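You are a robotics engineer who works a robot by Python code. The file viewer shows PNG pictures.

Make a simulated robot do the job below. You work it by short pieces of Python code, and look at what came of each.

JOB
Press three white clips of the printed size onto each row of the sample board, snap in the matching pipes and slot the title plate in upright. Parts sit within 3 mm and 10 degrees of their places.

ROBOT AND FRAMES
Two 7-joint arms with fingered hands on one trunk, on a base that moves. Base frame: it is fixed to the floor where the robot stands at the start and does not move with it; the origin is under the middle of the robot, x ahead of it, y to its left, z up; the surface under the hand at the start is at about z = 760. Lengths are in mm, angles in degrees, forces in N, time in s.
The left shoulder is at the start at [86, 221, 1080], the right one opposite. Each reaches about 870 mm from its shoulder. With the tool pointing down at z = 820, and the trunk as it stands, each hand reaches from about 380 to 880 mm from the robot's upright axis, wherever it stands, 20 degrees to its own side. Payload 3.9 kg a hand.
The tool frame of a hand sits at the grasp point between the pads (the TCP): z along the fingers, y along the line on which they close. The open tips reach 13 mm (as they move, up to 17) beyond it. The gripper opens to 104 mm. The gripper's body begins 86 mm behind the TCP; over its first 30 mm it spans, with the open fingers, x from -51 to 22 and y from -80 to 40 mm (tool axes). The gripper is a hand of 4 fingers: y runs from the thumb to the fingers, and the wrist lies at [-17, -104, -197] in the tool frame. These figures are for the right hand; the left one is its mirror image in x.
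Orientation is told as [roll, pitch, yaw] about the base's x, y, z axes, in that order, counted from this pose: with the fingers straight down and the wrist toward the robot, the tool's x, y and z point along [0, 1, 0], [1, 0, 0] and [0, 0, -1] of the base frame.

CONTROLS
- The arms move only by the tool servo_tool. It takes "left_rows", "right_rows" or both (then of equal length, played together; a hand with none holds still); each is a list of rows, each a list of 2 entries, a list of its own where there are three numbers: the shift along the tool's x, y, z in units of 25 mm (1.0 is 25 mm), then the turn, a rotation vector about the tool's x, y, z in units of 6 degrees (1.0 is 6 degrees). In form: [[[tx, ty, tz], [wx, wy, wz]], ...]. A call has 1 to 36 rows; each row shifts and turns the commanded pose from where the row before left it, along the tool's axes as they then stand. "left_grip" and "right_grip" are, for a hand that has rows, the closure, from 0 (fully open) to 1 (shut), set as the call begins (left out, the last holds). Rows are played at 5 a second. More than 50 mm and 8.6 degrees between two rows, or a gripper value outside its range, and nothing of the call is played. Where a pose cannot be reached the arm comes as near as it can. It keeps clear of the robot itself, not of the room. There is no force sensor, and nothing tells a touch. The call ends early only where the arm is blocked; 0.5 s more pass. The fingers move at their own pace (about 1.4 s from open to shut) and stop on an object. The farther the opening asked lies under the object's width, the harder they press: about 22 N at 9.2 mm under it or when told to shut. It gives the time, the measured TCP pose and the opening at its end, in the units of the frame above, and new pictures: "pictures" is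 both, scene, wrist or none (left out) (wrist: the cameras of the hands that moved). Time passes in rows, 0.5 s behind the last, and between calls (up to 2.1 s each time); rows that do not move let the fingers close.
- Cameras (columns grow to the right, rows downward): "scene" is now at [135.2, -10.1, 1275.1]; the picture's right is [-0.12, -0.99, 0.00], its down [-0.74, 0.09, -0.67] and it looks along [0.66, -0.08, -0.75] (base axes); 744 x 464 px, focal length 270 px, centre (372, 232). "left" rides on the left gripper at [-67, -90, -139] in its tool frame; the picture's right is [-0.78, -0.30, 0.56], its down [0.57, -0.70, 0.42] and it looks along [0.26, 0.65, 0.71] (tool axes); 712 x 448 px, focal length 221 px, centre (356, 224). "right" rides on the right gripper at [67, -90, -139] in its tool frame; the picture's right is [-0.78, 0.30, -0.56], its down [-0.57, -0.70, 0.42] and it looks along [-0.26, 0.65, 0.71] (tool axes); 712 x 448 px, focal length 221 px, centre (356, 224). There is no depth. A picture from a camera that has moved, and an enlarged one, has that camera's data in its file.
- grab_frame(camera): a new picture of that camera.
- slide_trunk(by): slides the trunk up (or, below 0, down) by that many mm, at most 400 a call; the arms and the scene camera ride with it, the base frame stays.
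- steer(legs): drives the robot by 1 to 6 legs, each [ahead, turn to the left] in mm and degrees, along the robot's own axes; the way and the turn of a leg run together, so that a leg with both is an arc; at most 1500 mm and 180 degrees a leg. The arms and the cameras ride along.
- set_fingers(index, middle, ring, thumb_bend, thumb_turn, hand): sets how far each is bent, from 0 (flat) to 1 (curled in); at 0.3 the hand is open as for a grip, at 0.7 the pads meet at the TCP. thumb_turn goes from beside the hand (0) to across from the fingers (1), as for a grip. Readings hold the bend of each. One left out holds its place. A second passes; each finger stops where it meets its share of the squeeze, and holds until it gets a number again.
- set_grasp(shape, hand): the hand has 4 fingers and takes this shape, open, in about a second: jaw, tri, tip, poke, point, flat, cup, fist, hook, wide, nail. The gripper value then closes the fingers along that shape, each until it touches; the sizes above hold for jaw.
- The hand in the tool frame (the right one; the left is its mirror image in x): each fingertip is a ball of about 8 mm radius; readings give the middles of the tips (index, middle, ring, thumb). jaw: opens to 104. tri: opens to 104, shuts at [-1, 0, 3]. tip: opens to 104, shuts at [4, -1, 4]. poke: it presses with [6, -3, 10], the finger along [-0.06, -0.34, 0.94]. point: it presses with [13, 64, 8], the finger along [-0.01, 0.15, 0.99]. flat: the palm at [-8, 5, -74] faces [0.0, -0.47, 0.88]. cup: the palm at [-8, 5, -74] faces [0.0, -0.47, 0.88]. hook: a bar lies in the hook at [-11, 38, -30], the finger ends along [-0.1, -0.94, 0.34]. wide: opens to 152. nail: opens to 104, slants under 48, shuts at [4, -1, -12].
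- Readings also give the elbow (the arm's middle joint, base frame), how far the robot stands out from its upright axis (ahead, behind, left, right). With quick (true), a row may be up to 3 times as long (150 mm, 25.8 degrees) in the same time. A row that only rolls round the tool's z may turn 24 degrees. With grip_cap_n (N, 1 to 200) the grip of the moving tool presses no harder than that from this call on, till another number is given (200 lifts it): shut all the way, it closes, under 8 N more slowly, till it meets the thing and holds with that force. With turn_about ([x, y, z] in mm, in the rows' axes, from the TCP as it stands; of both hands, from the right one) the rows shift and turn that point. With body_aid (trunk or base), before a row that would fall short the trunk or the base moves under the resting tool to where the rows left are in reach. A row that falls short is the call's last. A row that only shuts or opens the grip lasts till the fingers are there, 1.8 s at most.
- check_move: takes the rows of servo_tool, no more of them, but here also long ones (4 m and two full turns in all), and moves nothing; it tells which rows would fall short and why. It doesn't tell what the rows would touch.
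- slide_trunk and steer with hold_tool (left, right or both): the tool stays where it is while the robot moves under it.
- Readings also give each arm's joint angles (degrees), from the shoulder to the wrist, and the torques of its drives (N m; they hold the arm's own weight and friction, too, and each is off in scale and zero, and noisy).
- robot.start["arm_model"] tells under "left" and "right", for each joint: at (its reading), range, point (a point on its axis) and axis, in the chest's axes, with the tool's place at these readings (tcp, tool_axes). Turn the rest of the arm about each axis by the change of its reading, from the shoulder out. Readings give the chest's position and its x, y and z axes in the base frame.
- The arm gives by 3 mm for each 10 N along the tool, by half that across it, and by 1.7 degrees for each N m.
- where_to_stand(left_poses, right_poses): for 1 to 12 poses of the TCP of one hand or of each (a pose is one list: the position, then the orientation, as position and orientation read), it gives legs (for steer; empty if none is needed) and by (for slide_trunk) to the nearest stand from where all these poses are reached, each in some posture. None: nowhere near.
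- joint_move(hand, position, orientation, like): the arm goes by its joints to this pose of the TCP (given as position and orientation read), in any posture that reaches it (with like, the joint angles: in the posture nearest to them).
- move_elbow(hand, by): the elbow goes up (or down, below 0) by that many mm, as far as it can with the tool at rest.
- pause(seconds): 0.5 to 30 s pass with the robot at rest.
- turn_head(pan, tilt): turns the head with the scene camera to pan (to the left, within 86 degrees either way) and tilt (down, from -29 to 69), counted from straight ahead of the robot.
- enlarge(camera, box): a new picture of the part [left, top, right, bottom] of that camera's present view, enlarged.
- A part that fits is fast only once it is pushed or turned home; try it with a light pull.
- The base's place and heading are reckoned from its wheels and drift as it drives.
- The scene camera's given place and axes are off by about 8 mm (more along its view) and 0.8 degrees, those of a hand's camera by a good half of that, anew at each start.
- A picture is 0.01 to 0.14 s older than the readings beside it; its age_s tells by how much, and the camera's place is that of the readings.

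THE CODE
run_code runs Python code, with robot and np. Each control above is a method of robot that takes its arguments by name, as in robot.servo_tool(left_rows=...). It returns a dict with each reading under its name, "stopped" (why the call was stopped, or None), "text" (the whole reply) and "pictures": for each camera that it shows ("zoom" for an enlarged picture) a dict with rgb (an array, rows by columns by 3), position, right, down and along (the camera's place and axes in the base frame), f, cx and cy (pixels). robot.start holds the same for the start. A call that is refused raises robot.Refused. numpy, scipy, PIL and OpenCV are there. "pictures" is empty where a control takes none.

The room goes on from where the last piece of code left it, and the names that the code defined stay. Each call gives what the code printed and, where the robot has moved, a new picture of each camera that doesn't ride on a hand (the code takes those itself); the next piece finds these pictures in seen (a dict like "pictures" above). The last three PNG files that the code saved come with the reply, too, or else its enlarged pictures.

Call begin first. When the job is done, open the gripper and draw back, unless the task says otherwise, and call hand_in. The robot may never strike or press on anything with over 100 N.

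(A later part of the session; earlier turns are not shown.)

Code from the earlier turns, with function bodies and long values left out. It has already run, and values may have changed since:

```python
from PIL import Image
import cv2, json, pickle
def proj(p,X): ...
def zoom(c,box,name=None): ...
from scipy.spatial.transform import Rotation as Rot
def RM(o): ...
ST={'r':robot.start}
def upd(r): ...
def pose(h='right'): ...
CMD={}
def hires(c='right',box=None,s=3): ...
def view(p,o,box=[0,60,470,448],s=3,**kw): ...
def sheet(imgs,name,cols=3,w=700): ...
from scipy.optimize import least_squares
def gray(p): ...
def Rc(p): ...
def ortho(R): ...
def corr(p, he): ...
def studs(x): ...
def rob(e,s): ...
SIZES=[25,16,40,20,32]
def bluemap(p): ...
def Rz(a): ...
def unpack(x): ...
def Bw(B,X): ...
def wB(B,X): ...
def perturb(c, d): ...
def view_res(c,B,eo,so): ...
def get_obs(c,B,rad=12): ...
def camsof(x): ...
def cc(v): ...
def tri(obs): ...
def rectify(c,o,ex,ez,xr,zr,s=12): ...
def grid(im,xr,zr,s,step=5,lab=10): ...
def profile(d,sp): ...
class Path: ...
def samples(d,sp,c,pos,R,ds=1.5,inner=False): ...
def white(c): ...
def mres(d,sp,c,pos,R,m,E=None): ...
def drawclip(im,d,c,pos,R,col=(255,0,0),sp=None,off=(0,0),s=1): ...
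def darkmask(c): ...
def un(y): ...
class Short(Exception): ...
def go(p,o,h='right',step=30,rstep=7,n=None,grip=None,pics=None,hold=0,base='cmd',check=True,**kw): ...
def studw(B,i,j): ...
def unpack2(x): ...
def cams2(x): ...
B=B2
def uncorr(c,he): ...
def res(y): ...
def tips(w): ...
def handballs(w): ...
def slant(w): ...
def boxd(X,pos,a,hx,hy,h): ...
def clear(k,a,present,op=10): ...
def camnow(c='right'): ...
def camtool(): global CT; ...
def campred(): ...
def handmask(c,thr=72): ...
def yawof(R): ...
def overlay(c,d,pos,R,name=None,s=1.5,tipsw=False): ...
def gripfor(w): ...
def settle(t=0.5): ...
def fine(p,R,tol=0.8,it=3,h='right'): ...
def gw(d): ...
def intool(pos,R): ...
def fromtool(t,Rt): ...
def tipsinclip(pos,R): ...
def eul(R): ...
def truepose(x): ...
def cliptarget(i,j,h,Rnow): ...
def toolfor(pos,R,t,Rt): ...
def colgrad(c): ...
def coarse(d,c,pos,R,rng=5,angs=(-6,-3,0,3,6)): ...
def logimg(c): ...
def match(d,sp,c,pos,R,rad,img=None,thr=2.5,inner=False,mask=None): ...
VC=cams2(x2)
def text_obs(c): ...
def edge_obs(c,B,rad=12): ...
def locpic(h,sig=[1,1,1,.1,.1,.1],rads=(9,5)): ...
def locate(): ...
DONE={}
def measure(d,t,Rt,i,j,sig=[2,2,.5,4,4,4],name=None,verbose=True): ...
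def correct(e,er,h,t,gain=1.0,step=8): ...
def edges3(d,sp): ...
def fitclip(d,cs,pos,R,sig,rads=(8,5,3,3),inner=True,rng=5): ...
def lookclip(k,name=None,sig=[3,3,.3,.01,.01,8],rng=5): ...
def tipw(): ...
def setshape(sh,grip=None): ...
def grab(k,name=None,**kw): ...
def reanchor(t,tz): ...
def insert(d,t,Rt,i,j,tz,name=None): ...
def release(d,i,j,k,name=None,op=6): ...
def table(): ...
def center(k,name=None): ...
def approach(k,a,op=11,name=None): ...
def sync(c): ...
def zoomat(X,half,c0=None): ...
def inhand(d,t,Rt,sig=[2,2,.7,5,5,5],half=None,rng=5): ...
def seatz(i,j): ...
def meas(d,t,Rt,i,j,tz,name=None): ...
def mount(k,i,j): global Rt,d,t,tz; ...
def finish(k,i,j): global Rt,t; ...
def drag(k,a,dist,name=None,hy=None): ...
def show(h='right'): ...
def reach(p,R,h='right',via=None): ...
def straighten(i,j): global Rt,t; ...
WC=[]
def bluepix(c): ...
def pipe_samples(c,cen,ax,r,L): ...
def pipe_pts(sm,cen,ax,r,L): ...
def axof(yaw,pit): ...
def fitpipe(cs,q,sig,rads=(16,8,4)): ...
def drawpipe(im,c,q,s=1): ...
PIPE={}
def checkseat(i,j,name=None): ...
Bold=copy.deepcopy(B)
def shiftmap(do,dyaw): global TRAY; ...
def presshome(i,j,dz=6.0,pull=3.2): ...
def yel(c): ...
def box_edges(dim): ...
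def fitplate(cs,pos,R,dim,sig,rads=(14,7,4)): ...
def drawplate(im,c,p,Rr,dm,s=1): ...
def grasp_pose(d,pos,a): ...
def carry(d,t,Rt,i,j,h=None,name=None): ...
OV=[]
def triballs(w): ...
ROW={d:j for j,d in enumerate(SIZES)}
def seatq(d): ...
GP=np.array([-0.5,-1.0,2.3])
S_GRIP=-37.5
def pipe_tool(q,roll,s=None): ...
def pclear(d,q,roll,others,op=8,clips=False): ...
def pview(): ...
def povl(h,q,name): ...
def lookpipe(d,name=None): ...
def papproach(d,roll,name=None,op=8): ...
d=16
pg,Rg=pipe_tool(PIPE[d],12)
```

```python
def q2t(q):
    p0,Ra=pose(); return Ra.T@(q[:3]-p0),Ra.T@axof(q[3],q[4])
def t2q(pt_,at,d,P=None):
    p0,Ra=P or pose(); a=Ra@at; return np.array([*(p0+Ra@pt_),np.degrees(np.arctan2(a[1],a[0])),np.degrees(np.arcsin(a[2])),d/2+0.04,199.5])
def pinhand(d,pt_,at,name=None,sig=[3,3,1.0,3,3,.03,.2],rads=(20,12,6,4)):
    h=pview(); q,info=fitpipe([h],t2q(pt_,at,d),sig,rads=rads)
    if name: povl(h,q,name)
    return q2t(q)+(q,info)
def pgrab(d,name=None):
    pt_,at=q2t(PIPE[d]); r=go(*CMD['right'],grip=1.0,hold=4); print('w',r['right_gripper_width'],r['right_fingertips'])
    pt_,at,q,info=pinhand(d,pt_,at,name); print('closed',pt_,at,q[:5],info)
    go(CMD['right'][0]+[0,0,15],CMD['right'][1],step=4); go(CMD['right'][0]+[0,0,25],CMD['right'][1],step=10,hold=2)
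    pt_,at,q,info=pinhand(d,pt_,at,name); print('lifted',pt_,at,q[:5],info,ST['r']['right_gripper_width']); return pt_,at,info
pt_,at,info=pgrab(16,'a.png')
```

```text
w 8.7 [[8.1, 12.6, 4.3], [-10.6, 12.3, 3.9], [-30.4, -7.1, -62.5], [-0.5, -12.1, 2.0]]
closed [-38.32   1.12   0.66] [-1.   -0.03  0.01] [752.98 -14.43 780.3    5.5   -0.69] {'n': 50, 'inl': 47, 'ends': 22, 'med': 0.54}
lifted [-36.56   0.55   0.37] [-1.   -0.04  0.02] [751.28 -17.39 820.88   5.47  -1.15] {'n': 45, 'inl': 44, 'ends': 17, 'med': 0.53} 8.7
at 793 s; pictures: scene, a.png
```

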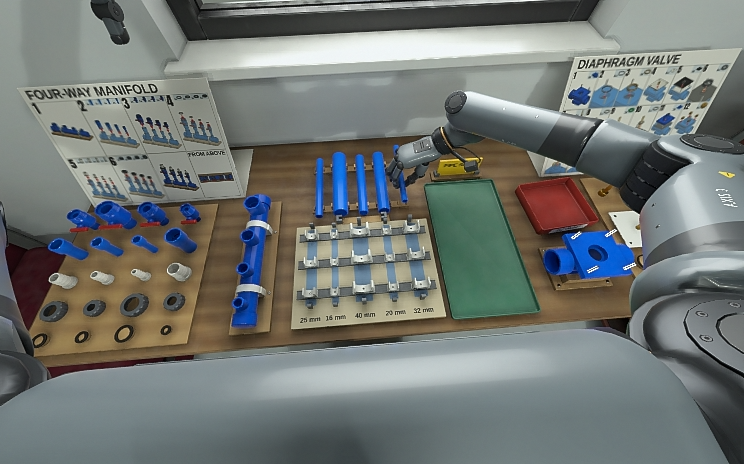

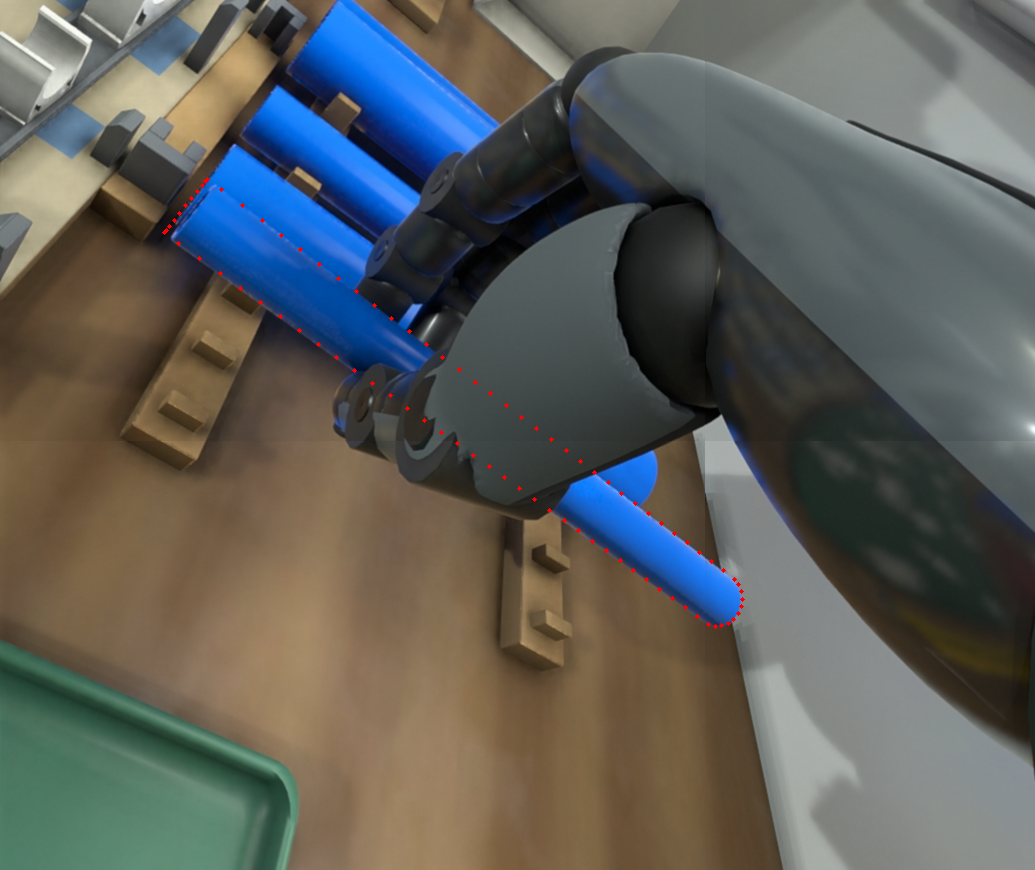

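```python
def bluepix(c):
    if 'bp2' not in c:
        a=cv2.GaussianBlur(np.asarray(c['rgb']).astype(np.float32),(0,0),0.8); c['bp2']=np.clip((a[...,2]-a[...,0])/(a[...,2]+a[...,0]+20),0.25,0.75)
    return c['bp2']
def ptoolfor(d,pt_,at,h,roll):
    q=seatq(d); ax=axof(q[3],0); R=Rot.from_rotvec(ax*roll,degrees=True).as_matrix()@RM([0,0,q[3]+90]); a=R@at
    R=Rot.from_rotvec(np.cross(a,ax)).as_matrix()@R
    return q[:3]+[0,0,h]-R@pt_,R
def pmeasure(d,pt_,at,name=None,rads=(14,7,4)):
    pt_,at,q,info=pinhand(d,pt_,at,name,rads=rads); x,hc,li=locate(); qw=t2q(pt_,at,d,truepose(x)); s=seatq(d)
    e=(qw[:3]-s[:3])@B['R']; er=np.array([qw[3]-s[3],qw[4]]); print('pipe-seat',e,'yaw,pitch',er,'| t',pt_,info,li[:4],'cmd-true',CMD['right'][0]-truepose(x)[0],ST['r']['right_joint torques'][:3])
    return pt_,at,e,er
def pcorrect(e,er,h,pt_,gain=.7,step=6):
    p,Ra=CMD['right']; dR=Rz(-er[0]*gain)@Rot.from_rotvec(B['R'][:,1]*er[1]*gain,degrees=True).as_matrix(); cp_=p+Ra@pt_
    go(cp_+B['R']@((np.array([0,0,h])-e)*[gain,gain,1])-dR@Ra@pt_,dR@Ra,step=step,hold=3)
def pcarry(d,pt_,at,roll,name=None):
    p,Ra=CMD['right']; go([p[0],p[1],880],Ra,step=20); h=0.87*d+12
    pt,Rp=ptoolfor(d,pt_,at,h,roll); print(reach(pt,Rp,via=[pt[0],pt[1],880]))
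    go([pt[0],pt[1],880],Rp,step=25,rstep=5); go(pt+[0,0,12],Rp,step=15,hold=2); e=pt+[0,0,12]-pose()[0]; go(CMD['right'][0]+e*.7-[0,0,12],Rp,step=8,hold=3); show()
    return pmeasure(d,pt_,at,name,rads=(20,12,6,4))
d=16; pt_,at,e,er=pcarry(d,pt_,at,2,'a.png')
```

```text
every row is in reach
t 800.0 right [460.7 131.  815.4] [-1.3 -1.6 99.5] w 7.9 q [59.7, 48.8, -96.4, 126.7, 46.1, -32.9, 9.9] elb [490.9, -307.2, 1128.3]
pipe-seat [ 3.25 -2.21 24.68] yaw,pitch [-0.34 -1.78] | t [-39.14  -0.07   1.74] {'n': 62, 'inl': 38, 'ends': 19, 'med': 1.55} (72, 0, 5, 0.19) cmd-true [-0.87  4.2   0.63] [12.24, 1.81, 6.71]
at 800 s; pictures: scene, a.png
```

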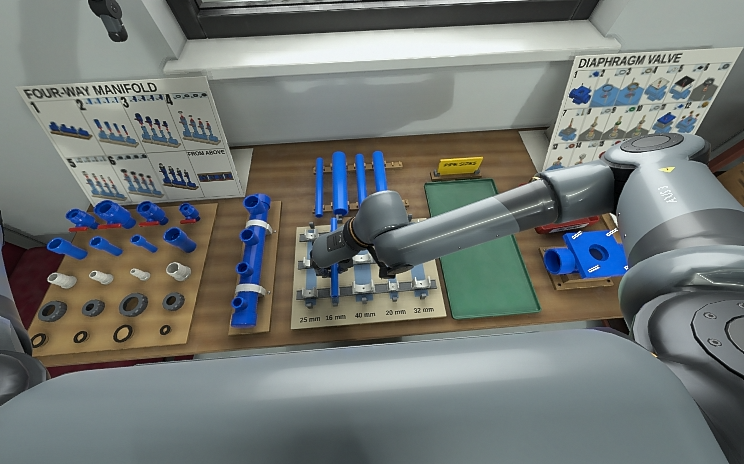

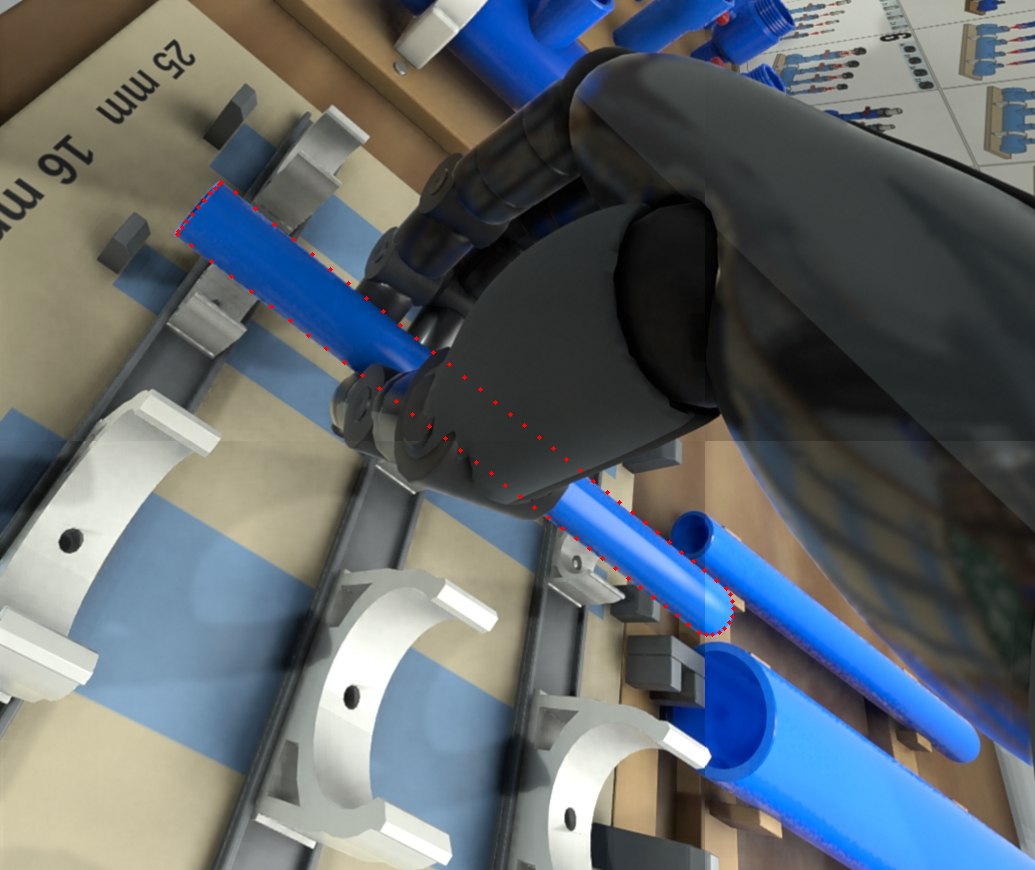

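```python
def fitpipe(cs,q,sig,rads=(16,8,4)):
    q0=np.array(q,float); q=q0.copy(); sig=np.array(sig,float); P=lambda q:(q[:3],axof(q[3],q[4]),q[5],q[6])
    for rad in rads:
        Ms=[]
        for c in cs:
            if 'sm' not in c: c['sm']=cv2.GaussianBlur(np.asarray(c['rgb']).astype(np.float32),(0,0),0.8)
            H,W=c['sm'].shape[:2]; sm=pipe_samples(c,*P(q)); X,tn,no=pipe_pts(sm,*P(q)); fr=(X-c['position'])@c['along']>20
            uv=proj(c,X); t_=proj(c,X+tn*.3)-uv; t_/=np.linalg.norm(t_,axis=1)[:,None]; n=np.stack([t_[:,1],-t_[:,0]],1); n*=np.sign(((proj(c,X+no*.3)-uv)*n).sum(1))[:,None]
            ok=fr&(uv[:,0]>rad+5)&(uv[:,0]<W-rad-5)&(uv[:,1]>rad+5)&(uv[:,1]<H-rad-5)
            if 'mask' in c: ok&=~c['mask'][np.clip(uv[:,1].astype(int),0,H-1),np.clip(uv[:,0].astype(int),0,W-1)]
            if ok.sum()<3: continue
            sm,uv,n,t_=sm[ok],uv[ok],n[ok],t_[ok]; ts=np.arange(-rad-4,rad+4.01,.5)
            prof=np.mean([cv2.remap(c['sm'],np.float32(uv[:,0:1]-.5+ts*n[:,0:1]+k*t_[:,0:1]),np.float32(uv[:,1:2]-.5+ts*n[:,1:2]+k*t_[:,1:2]),cv2.INTER_LINEAR) for k in(-1,0,1)],0)
            gr=cv2.blur(np.sqrt((np.gradient(prof,axis=1)**2).mean(2))*2,(3,1)); pn=(prof[...,2]-prof[...,0])/(prof[...,2]+prof[...,0]+20)
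            gate=np.zeros(gr.shape); gate[:,7:-7]=np.clip((pn[:,:-14]-pn[:,14:]-0.08)/0.2,0,1)*(pn[:,:-14]>0.36)
            pk=np.zeros(gr.shape,bool); pk[:,1:-1]=(gr[:,1:-1]>=gr[:,2:])&(gr[:,1:-1]>=gr[:,:-2]); sc=np.sqrt(gr)*gate*pk*np.exp(-.5*(ts/rad)**2)
            i=np.clip(sc.argmax(1),1,len(ts)-2); ar=np.arange(len(i)); a,b,c_=gr[ar,i-1],gr[ar,i],gr[ar,i+1]; off=np.clip(.5*(a-c_)/(a-2*b+c_-1e-9),-1,1)*.5; good=(sc.max(1)>0.5)&(b>3)
            if good.sum(): Ms.append((c,sm[good],(uv+n*(ts[i]+off)[:,None])[good],n[good]))
        E=lambda q:np.concatenate([((proj(c,pipe_pts(sm,*P(q))[0])-uv)*n).sum(1) for c,sm,uv,n in Ms])
        q=least_squares(lambda q:np.concatenate([rob(E(q),max(.8,rad/4))*1.0,(q-q0)/sig]),q).x
    e=E(q); en=np.concatenate([m[1][:,2]*np.sign(m[1][:,0]) for m in Ms])[abs(e)<1.5]
    return q,dict(n=len(e),inl=int((abs(e)<1.5).sum()),ends=int(abs(en).sum()),near=int((en<0).sum()),med=round(float(np.median(abs(e))),2))
for dd in (20,40,25,32):
    q=PIPE[dd].copy(); q[:3]=Bw(Bold,wB(B,q[:3])); q[3]+=0.27
    q,info=fitpipe(WC[:3]+[VC[0],VC[1],VC[10],VC[11]],q,[8,8,8,3,1,3,5],rads=(6,4)); print(dd,wB(Bold,q[:3]),q[3:],info)
pt_,at,e,er=pmeasure(d,pt_,at,'a.png'); settle(2); pt_,at,e,er=pmeasure(d,pt_,at,'a.png')
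```

```text
20 [235.6  106.56   8.3 ] [  7.55   0.13   9.93 198.32] {'n': 490, 'inl': 450, 'ends': 120, 'near': 57, 'med': 0.31}
40 [235.86  47.47  17.97] [  7.62  -0.1   19.92 199.06] {'n': 504, 'inl': 492, 'ends': 110, 'near': 46, 'med': 0.25}
25 [236.17 -13.85  10.45] [  7.57   0.    12.27 199.5 ] {'n': 576, 'inl': 517, 'ends': 125, 'near': 52, 'med': 0.48}
32 [236.62 -69.53  13.29] [  7.58   0.09  16.   199.33] {'n': 511, 'inl': 475, 'ends': 103, 'near': 29, 'med': 0.4}
pipe-seat [ 2.61 -2.71 25.01] yaw,pitch [-0.42 -1.77] | t [-38.49  -0.53   1.38] {'n': 55, 'inl': 52, 'ends': 19, 'near': 9, 'med': 0.42} (72, 0, 5, 0.19) cmd-true [-0.87  4.2   0.63] [12.24, 1.81, 6.71]
pipe-seat [ 2.69 -2.74 24.91] yaw,pitch [-0.41 -1.78] | t [-38.45  -0.58   1.32] {'n': 53, 'inl': 53, 'ends': 22, 'near': 11, 'med': 0.35} (72, 0, 5, 0.19) cmd-true [-1.    4.17  0.79] [12.87, 2.17, 6.9]
at 802 s; pictures: scene, a.png
```

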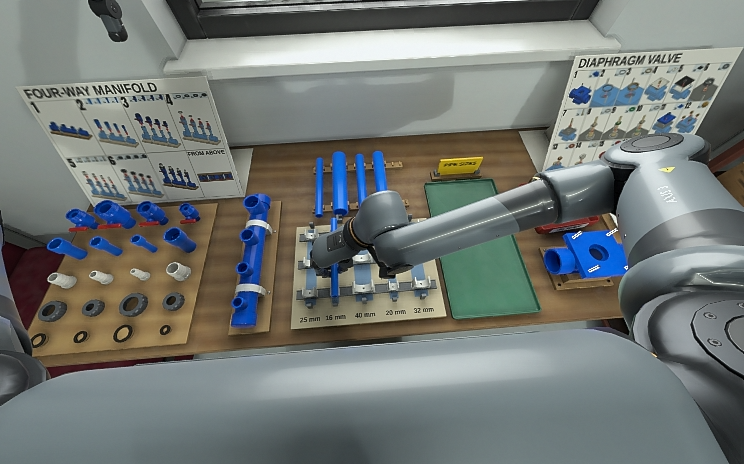

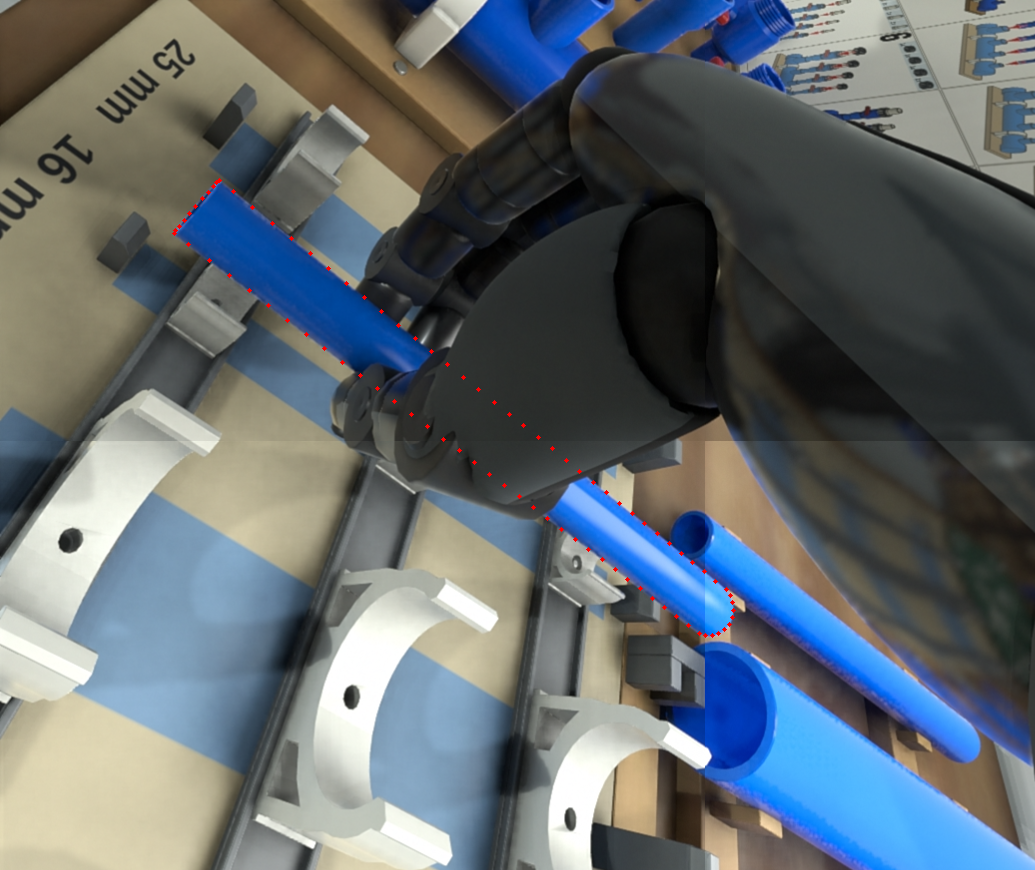

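```python
SCE=np.zeros(6)
def sview(first=False):
    global SCE
    p=zoom('scene',[268,212,468,337]); h=corr(p,SCE)
    if first: x,c,li=locpic(h,sig=[10,10,10,1,1,1],rads=(24,14,8,5))
    else: x,c,li=locpic(h,sig=[2,2,2,.15,.15,.15],rads=(9,5))
    if first:
        R=ortho(Rc(p)); SCE=np.concatenate([R.T@(c['position']-p['position']),Rot.from_matrix(R.T@Rc(c)).as_rotvec(degrees=True)])
    return c,li
for n in range(2):
    sc,li=sview(True); print(li,SCE)
def t2q(pt_,at,d,P=None):
    p0,Ra=P or pose(); a=Ra@at; return np.array([*(p0+Ra@pt_),np.degrees(np.arctan2(a[1],a[0])),np.degrees(np.arcsin(a[2])),d/2*0.995,199.2])
def pmeasure(d,pt_,at,name=None,rads=(14,7,4)):
    pt_,at,q,info0=pinhand(d,pt_,at,None,rads=rads); h=LASTH[0]; x,hc,li=locate(); P_=truepose(x); qw=t2q(pt_,at,d,P_); s=seatq(d)
    sc,sli=sview(); hh=perturb(h,x); q1=qw.copy()
    qw,info=fitpipe([hh,sc],qw,[2,2,2,2,2,.03,.2],rads=(6,4,3))
    pt_,at=P_[1].T@(qw[:3]-P_[0]),P_[1].T@axof(qw[3],qw[4])
    e=(qw[:3]-s[:3])@B['R']; er=np.array([qw[3]-s[3],qw[4]]); print('pipe-seat',e,'yaw,pitch',er,'| mono',(q1[:3]-s[:3])@B['R'],q1[3:5]-s[3:5],'t',pt_,list(info.values()),li[:3],sli[:3],'cmd-true',CMD['right'][0]-P_[0],ST['r']['right_joint torques'][:3])
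    if name:
        a=hh['rgb'].copy(); drawpipe(a,hh,qw); b=cv2.resize(np.asarray(sc['rgb']),None,fx=1.875,fy=1.875); drawpipe(b,sc,qw,1.875)
        Image.fromarray(np.hstack([a[:870,:800],b[:870,100:1300]])).save(name)
    return pt_,at,e,er
LASTH=[None]
def pview():
    h=cc(hires('right',[225,150,570,440],3)); sync(h); h['mask']=handmask(h,45)&((h['rgb'][...,2].astype(int)-h['rgb'][...,0])<25); LASTH[0]=h; return h
pt_,at,e,er=pmeasure(d,pt_,at,'a.png')
for n in range(2):
    pcorrect(e,er,0.87*d+5,pt_,gain=.85); pt_,at,e,er=pmeasure(d,pt_,at,'a.png')
```

```text
(84, 0, 10, 0.22, [0.78, 0.79, 0.29]) [10.48 -2.19 -7.74  0.18 -0.67 -0.31]
(84, 0, 10, 0.17, [0.78, 0.79, 0.29]) [10.5  -2.25 -7.74  0.17 -0.67 -0.31]
pipe-seat [ 2.55 -3.95 26.6 ] yaw,pitch [ 0.19 -2.59] | mono [ 2.56 -3.19 25.55] [-0.24 -2.01] t [-38.29  -1.74  -0.41] [116, 110, 43, 21, 0.39] (72, 0, 5) (84, 0, 10) cmd-true [-1.    4.16  0.79] [12.87, 2.17, 6.9]
pipe-seat [ 0.82  1.21 18.45] yaw,pitch [ 1.79 -2.2 ] | mono [ 0.58  1.71 17.7 ] [ 3.15 -4.15] t [-38.87  -0.67   0.73] [112, 105, 39, 20, 0.41] (67, 0, 5) (76, 0, 10) cmd-true [-0.72  3.3   0.15] [12.76, 1.66, 6.53]
pipe-seat [ 0.23  0.32 18.28] yaw,pitch [ 0.49 -0.3 ] | mono [ 0.25  0.45 18.13] [ 0.45 -0.23] t [-38.85  -0.66   0.74] [111, 107, 41, 21, 0.48] (62, 0, 4) (69, 0, 10) cmd-true [-0.85  3.27  0.83] [12.42, 1.25, 6.14]
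at 804 s; pictures: scene, a.png
```

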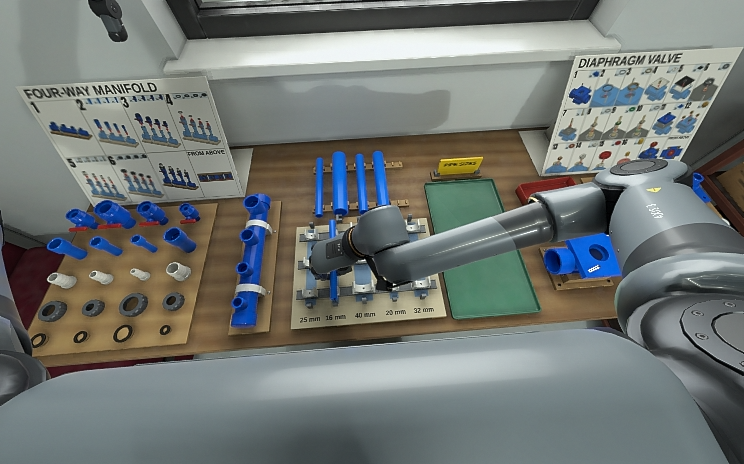

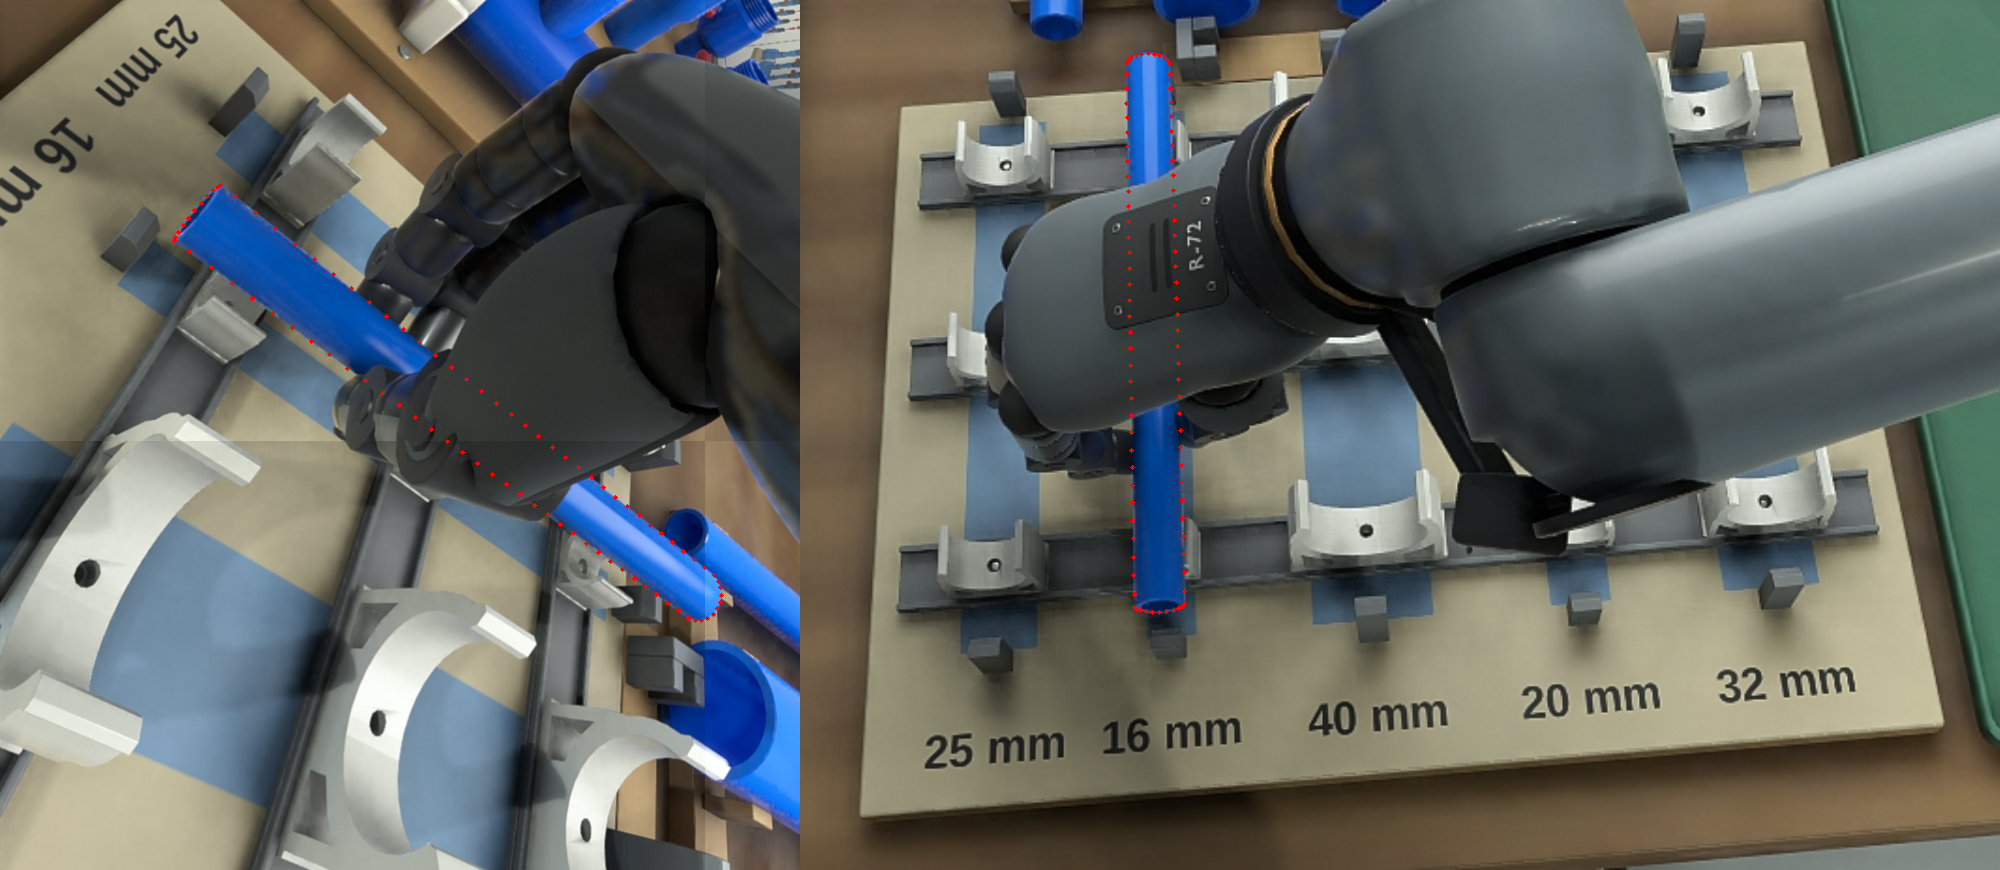

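```python
for h in (12,8,4,0.5):
    pcorrect(e,er*[1,0.7],h,pt_,gain=.6,step=3); pt_,at,e,er=pmeasure(d,pt_,at,'a.png')
    if e[2]>h+2 or abs(er[1])>2.5: break
```

```text
pipe-seat [ 0.25 -1.48 11.34] yaw,pitch [-0.75 -0.33] | mono [ 0.26 -1.33 11.16] [-0.82 -0.24] t [-38.45  -1.68   0.64] [118, 111, 44, 22, 0.39] (55, 0, 4) (70, 0, 10) cmd-true [-1.49  3.96  1.4 ] [11.76, 1.35, 6.56]
pipe-seat [-0.23 -1.16  8.45] yaw,pitch [-0.59  1.11] | mono [-0.15 -0.13  7.17] [-1.22  1.88] t [-38.46  -1.55  -0.33] [117, 104, 41, 20, 0.39] (51, 0, 4) (68, 0, 10) cmd-true [-1.29  4.37  1.85] [11.96, 1.66, 6.34]
pipe-seat [ 0.04 -0.09  4.02] yaw,pitch [0.02 0.58] | mono [0.1  0.69 3.2 ] [-0.45  1.06] t [-38.46  -1.54  -0.02] [117, 103, 42, 20, 0.4] (50, 0, 3) (69, 0, 10) cmd-true [-1.39  4.12  1.79] [11.94, 1.8, 6.35]
pipe-seat [0.7  0.06 0.52] yaw,pitch [-0.09 -0.44] | mono [ 0.97  0.68 -0.22] [-0.41 -0.08] t [-39.    -1.7    0.28] [115, 95, 39, 17, 0.39] (49, 0, 3) (68, 0, 10) cmd-true [-1.46  3.89  1.33] [11.82, 1.97, 6.54]
at 809 s; pictures: scene, a.png
```

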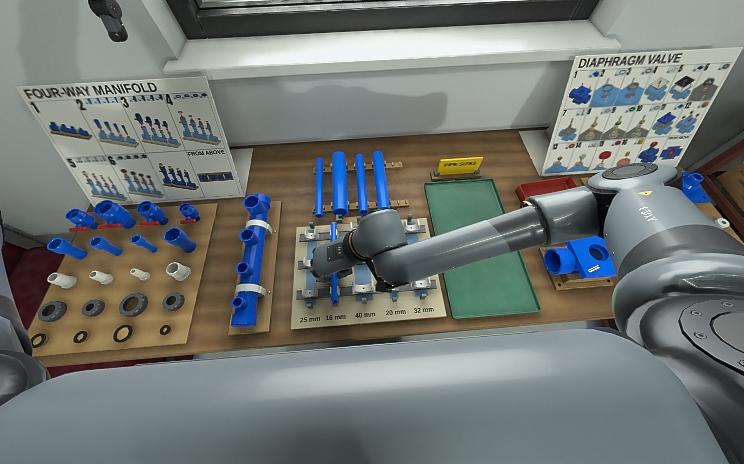

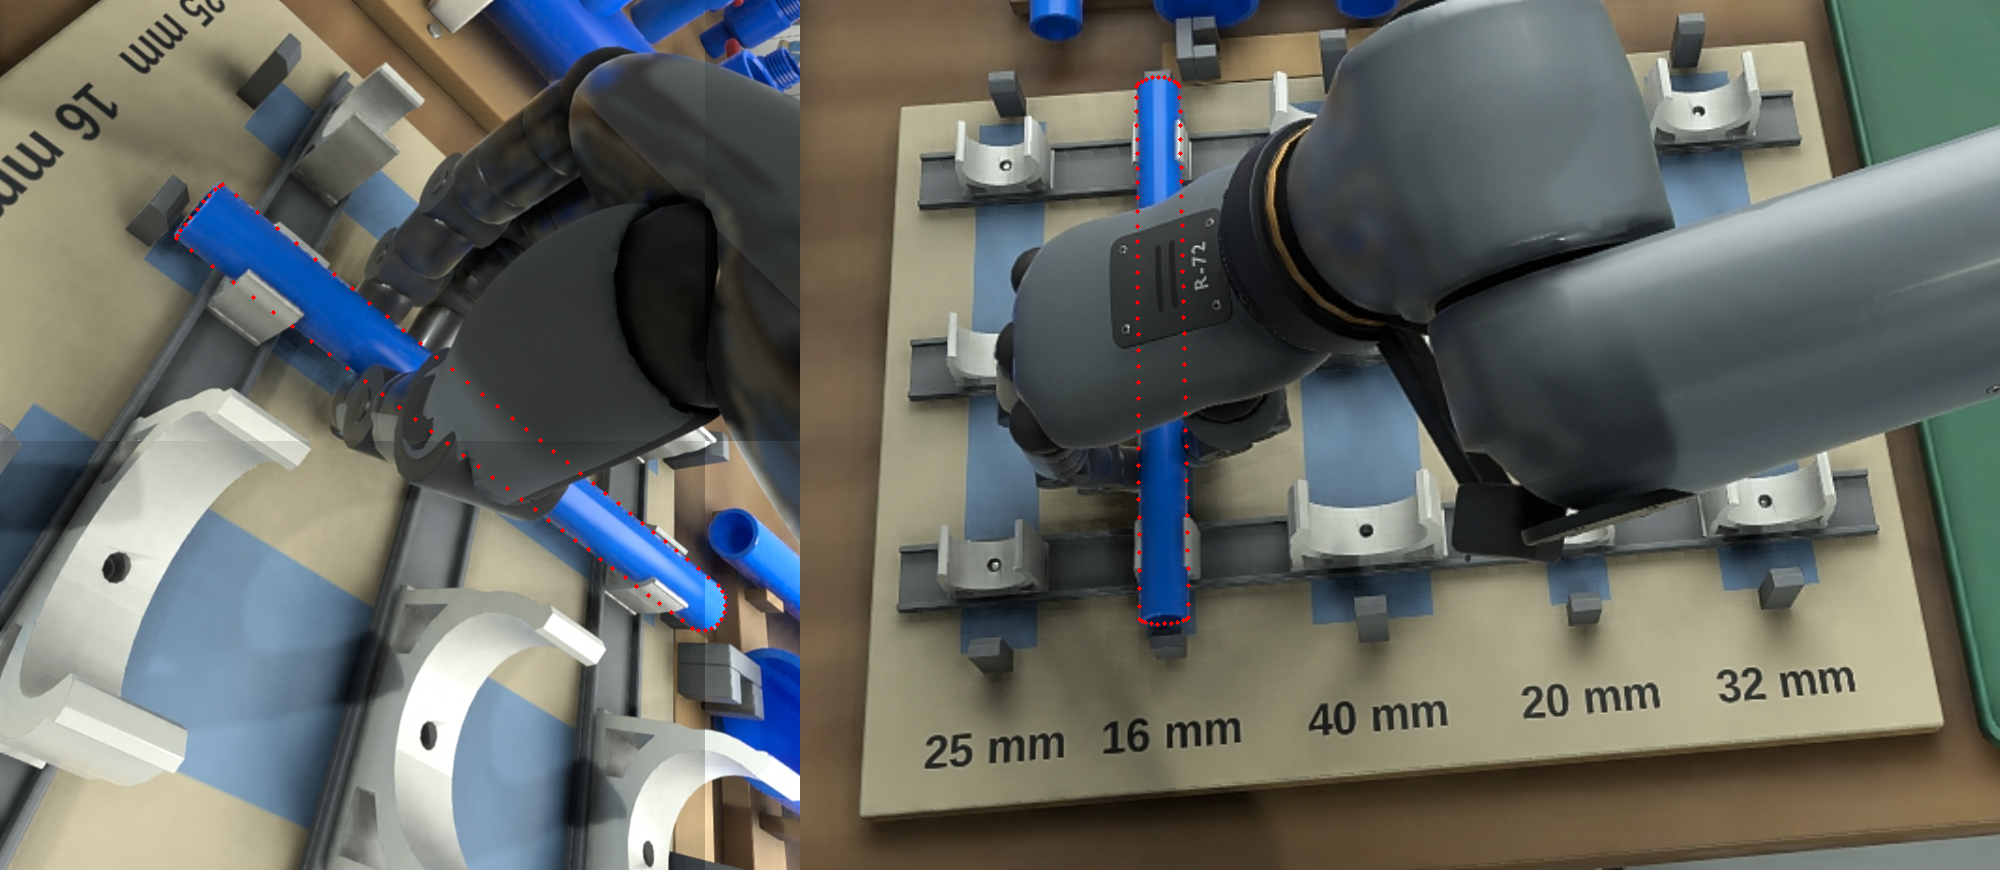

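```python
p,Ra=CMD['right']
go(p+[0,0,-7],Ra,step=2,hold=3); pt_,at,e1,er1=pmeasure(d,pt_,at)
go(p+[0,0,-0.5],Ra,step=2,hold=3); pt_,at,e,er=pmeasure(d,pt_,at)
go(p+[0,0,2.8],Ra,step=2,hold=3); pt_,at,e2,er2=pmeasure(d,pt_,at,'a.png')
go(p+[0,0,-0.5],Ra,step=2,hold=2)
```

```text
pipe-seat [ 0.82  0.26 -0.21] yaw,pitch [-0.01  0.01] | mono [ 1.13  1.57 -1.8 ] [-0.7   0.89] t [-39.41  -1.76  -0.3 ] [113, 95, 40, 19, 0.42] (49, 0, 3) (68, 0, 10) cmd-true [-1.2   3.64 -4.18] [9.06, 0.76, 2.42]
pipe-seat [ 0.98  0.26 -0.01] yaw,pitch [ 0.02 -0.14] | mono [ 1.12  0.77 -0.61] [-0.25  0.18] t [-39.05  -1.91   0.05] [112, 94, 40, 19, 0.45] (49, 0, 3) (67, 0, 10) cmd-true [-1.65  3.44  1.57] [12.29, 0.72, 7.39]
pipe-seat [-0.32  0.14  3.53] yaw,pitch [-0.11  0.05] | mono [-0.33  0.18  3.49] [-0.13  0.08] t [-38.43  -1.81  -0.17] [117, 100, 39, 20, 0.45] (50, 0, 3) (68, 0, 10) cmd-true [-1.03  3.72  1.54] [12.49, 0.87, 6.58]
at 814 s; pictures: scene, a.png
```

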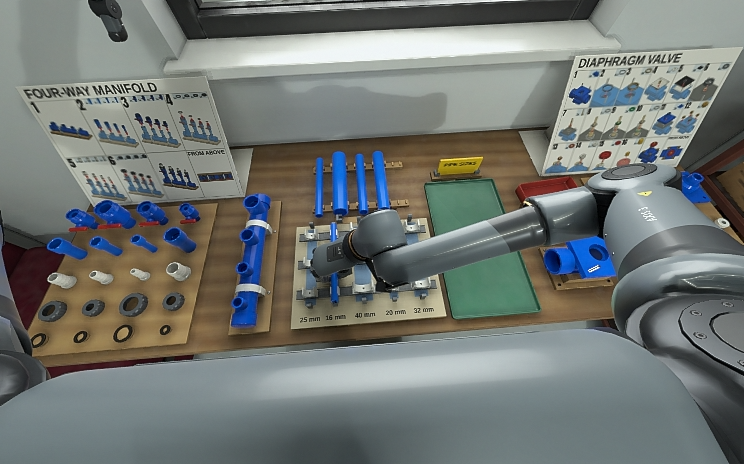

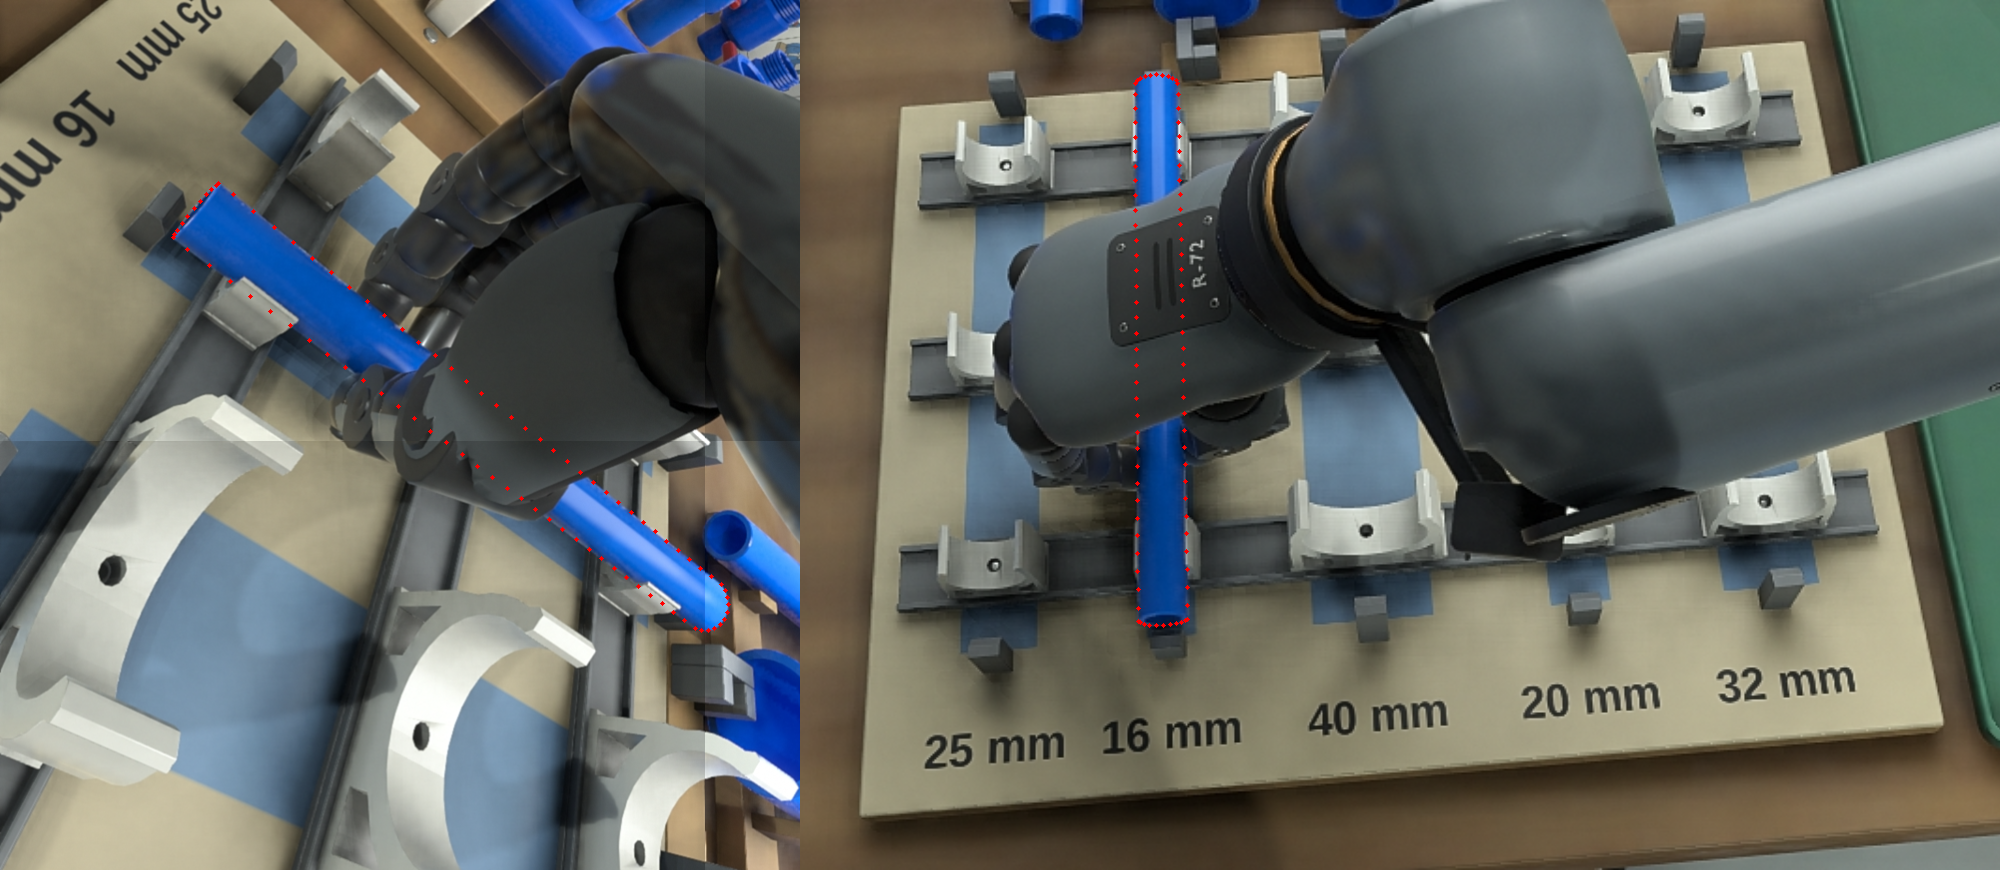

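```python
def ptest(dz,pull=3.0,name='a.png'):
    global pt_,at
    pt_,at,e,er=pmeasure(d,pt_,at); p,Ra=CMD['right']; p=p-[0,0,max(e[2],0)]
    go(p+[0,0,-dz],Ra,step=2.5,hold=4); pt_,at,e1,er1=pmeasure(d,pt_,at); print('   fingers',ST['r']['right_fingertips'],ST['r']['right_joint torques'])
    z1=pose()[0][2]
    go(p+[0,0,pull],Ra,step=3,hold=3); pt_,at,e2,er2=pmeasure(d,pt_,at,name)
    go(p,Ra,step=2,hold=2); return e2[2]<0.8
print(ptest(10))
```

```text
pipe-seat [0.56 0.27 0.36] yaw,pitch [ 0.03 -0.3 ] | mono [ 0.17  0.96 -0.46] [-0.46  0.33] t [-39.02  -1.73   0.06] [114, 92, 37, 16, 0.48] (50, 0, 3) (67, 0, 10) cmd-true [-1.29  3.67  1.23] [11.6, 1.0, 6.47]
pipe-seat [0.23 0.07 0.  ] yaw,pitch [-0.08  0.03] | mono [ 0.48  1.3  -1.46] [-0.74  0.84] t [-39.39  -1.65  -0.81] [113, 95, 38, 17, 0.46] (49, 0, 3) (68, 0, 10) cmd-true [-0.72  4.02 -7.69] [7.18, 0.78, 0.42]
   fingers [[7.5, 11.0, 3.4], [-11.4, 11.5, 3.5], [-30.1, -3.5, -64.5], [-0.1, -13.3, 2.9]] [7.18, 0.78, 0.42, 1.33, 0.16, -0.01, -0.1]
pipe-seat [0.17 0.11 0.04] yaw,pitch [-0.06 -0.07] | mono [ 0.28  0.25 -0.13] [-0.11  0.  ] t [-38.79  -1.33   0.1 ] [115, 96, 42, 20, 0.41] (49, 0, 3) (67, 0, 10) cmd-true [-1.2   4.24  4.05] [14.11, 0.58, 9.62]
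True
at 818 s; pictures: scene, a.png
```

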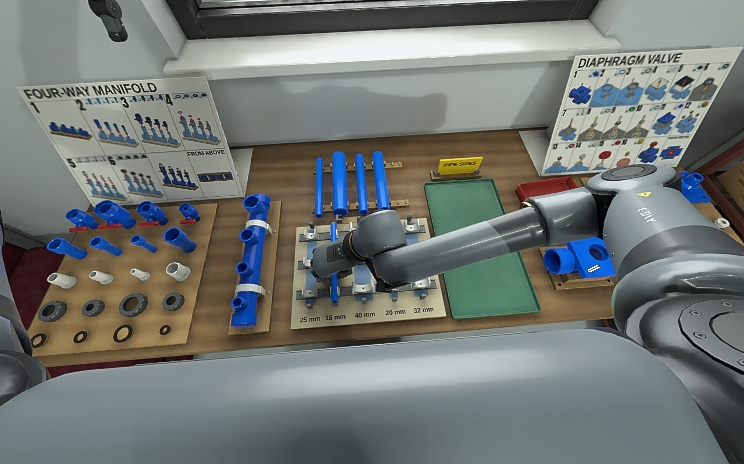

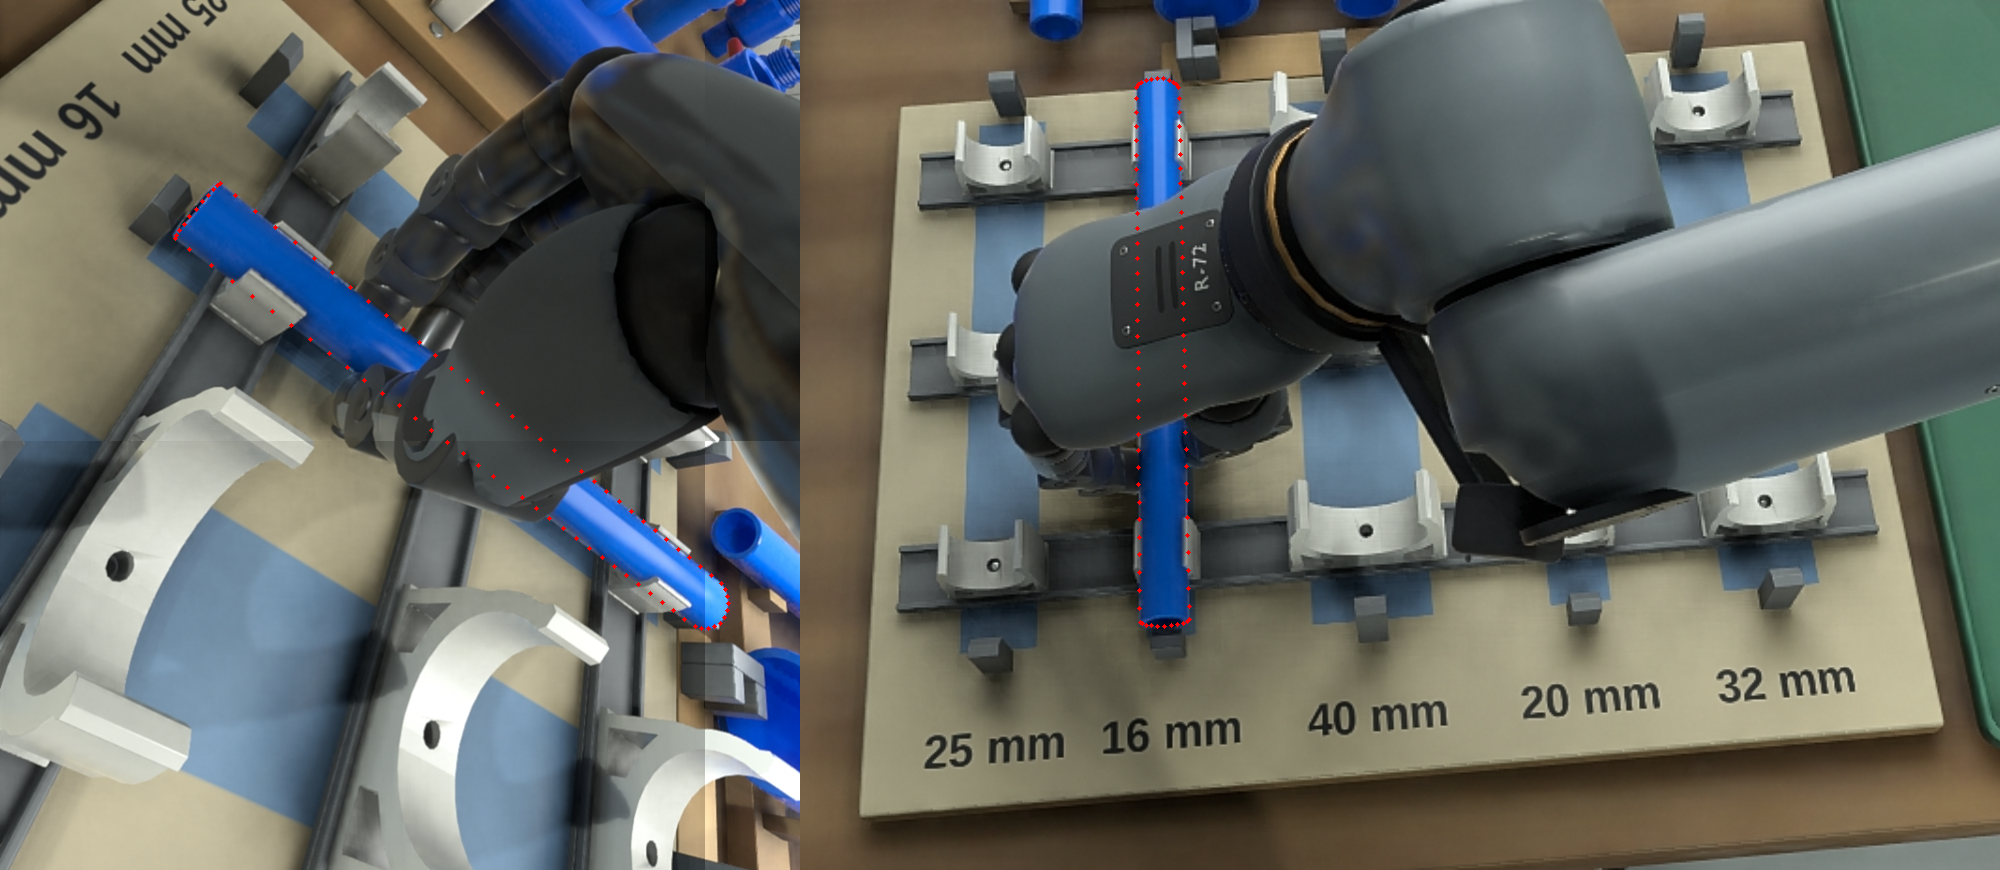

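```python
def prelease(d,op=7):
    go(*CMD['right'],grip=gripfor(d-2+op),hold=2); go(CMD['right'][0]+[0,0,d/2+25],CMD['right'][1],step=8); go([CMD['right'][0][0],CMD['right'][0][1],885],CMD['right'][1]); PIPE.pop(d); PDONE.append(d)
PDONE=[]
prelease(16)
def lookpipe(d,name=None):
    h=pview(); q=PIPE[d].copy(); q[5]=d/2*.995; q[6]=199.2; q[4]=0.05
    q,info=fitpipe([h],q,[3,3,.3,.5,.1,.03,.3],rads=(12,6,4)); print('pipe',d,q[:5],info)
    if name: povl(h,q,name)
    assert info['inl']>0.5*info['n'] and info['ends']>=4
    z=PIPE[d][2]; PIPE[d]=q; PIPE[d][2]=z; return q
d=20; pg,Rg=pipe_tool(PIPE[d],-15); m=reach(pg,Rg,via=[pg[0],pg[1],880]); print(pg,m)
if m.startswith('every'): print(papproach(20,-15,'a.png')); show()
```

```text
[686.23 204.95 784.21] every row is in reach
pipe 20 [724.26 208.28 782.52   7.34   0.06] {'n': 59, 'inl': 59, 'ends': 21, 'near': 10, 'med': 0.15}
  err [-0.38  3.8  -0.25]
pipe 20 [724.26 209.61 782.22   7.28   0.02] {'n': 58, 'inl': 58, 'ends': 20, 'near': 9, 'med': 0.16}
  err [-0.42  1.12  0.59]
pipe 20 [725.25 209.07 782.12   7.38   0.  ] {'n': 60, 'inl': 58, 'ends': 21, 'near': 10, 'med': 0.16}
  err [-0.71  0.1   1.4 ]
pipe 20 [723.52 208.27 782.01   7.37  -0.01] {'n': 62, 'inl': 60, 'ends': 21, 'near': 10, 'med': 0.24}
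  err [ 0.86 -0.28 -0.49] 27.0
True
t 829.9 right [684.7 205.1 784.8] [ 0.1 15.2 97.4] w 27.0 q [73.7, 11.7, -86.7, 59.1, 93.8, -51.4, -33.2] elb [519.1, -109.8, 1135.8]
at 830 s; pictures: scene, a.png
```

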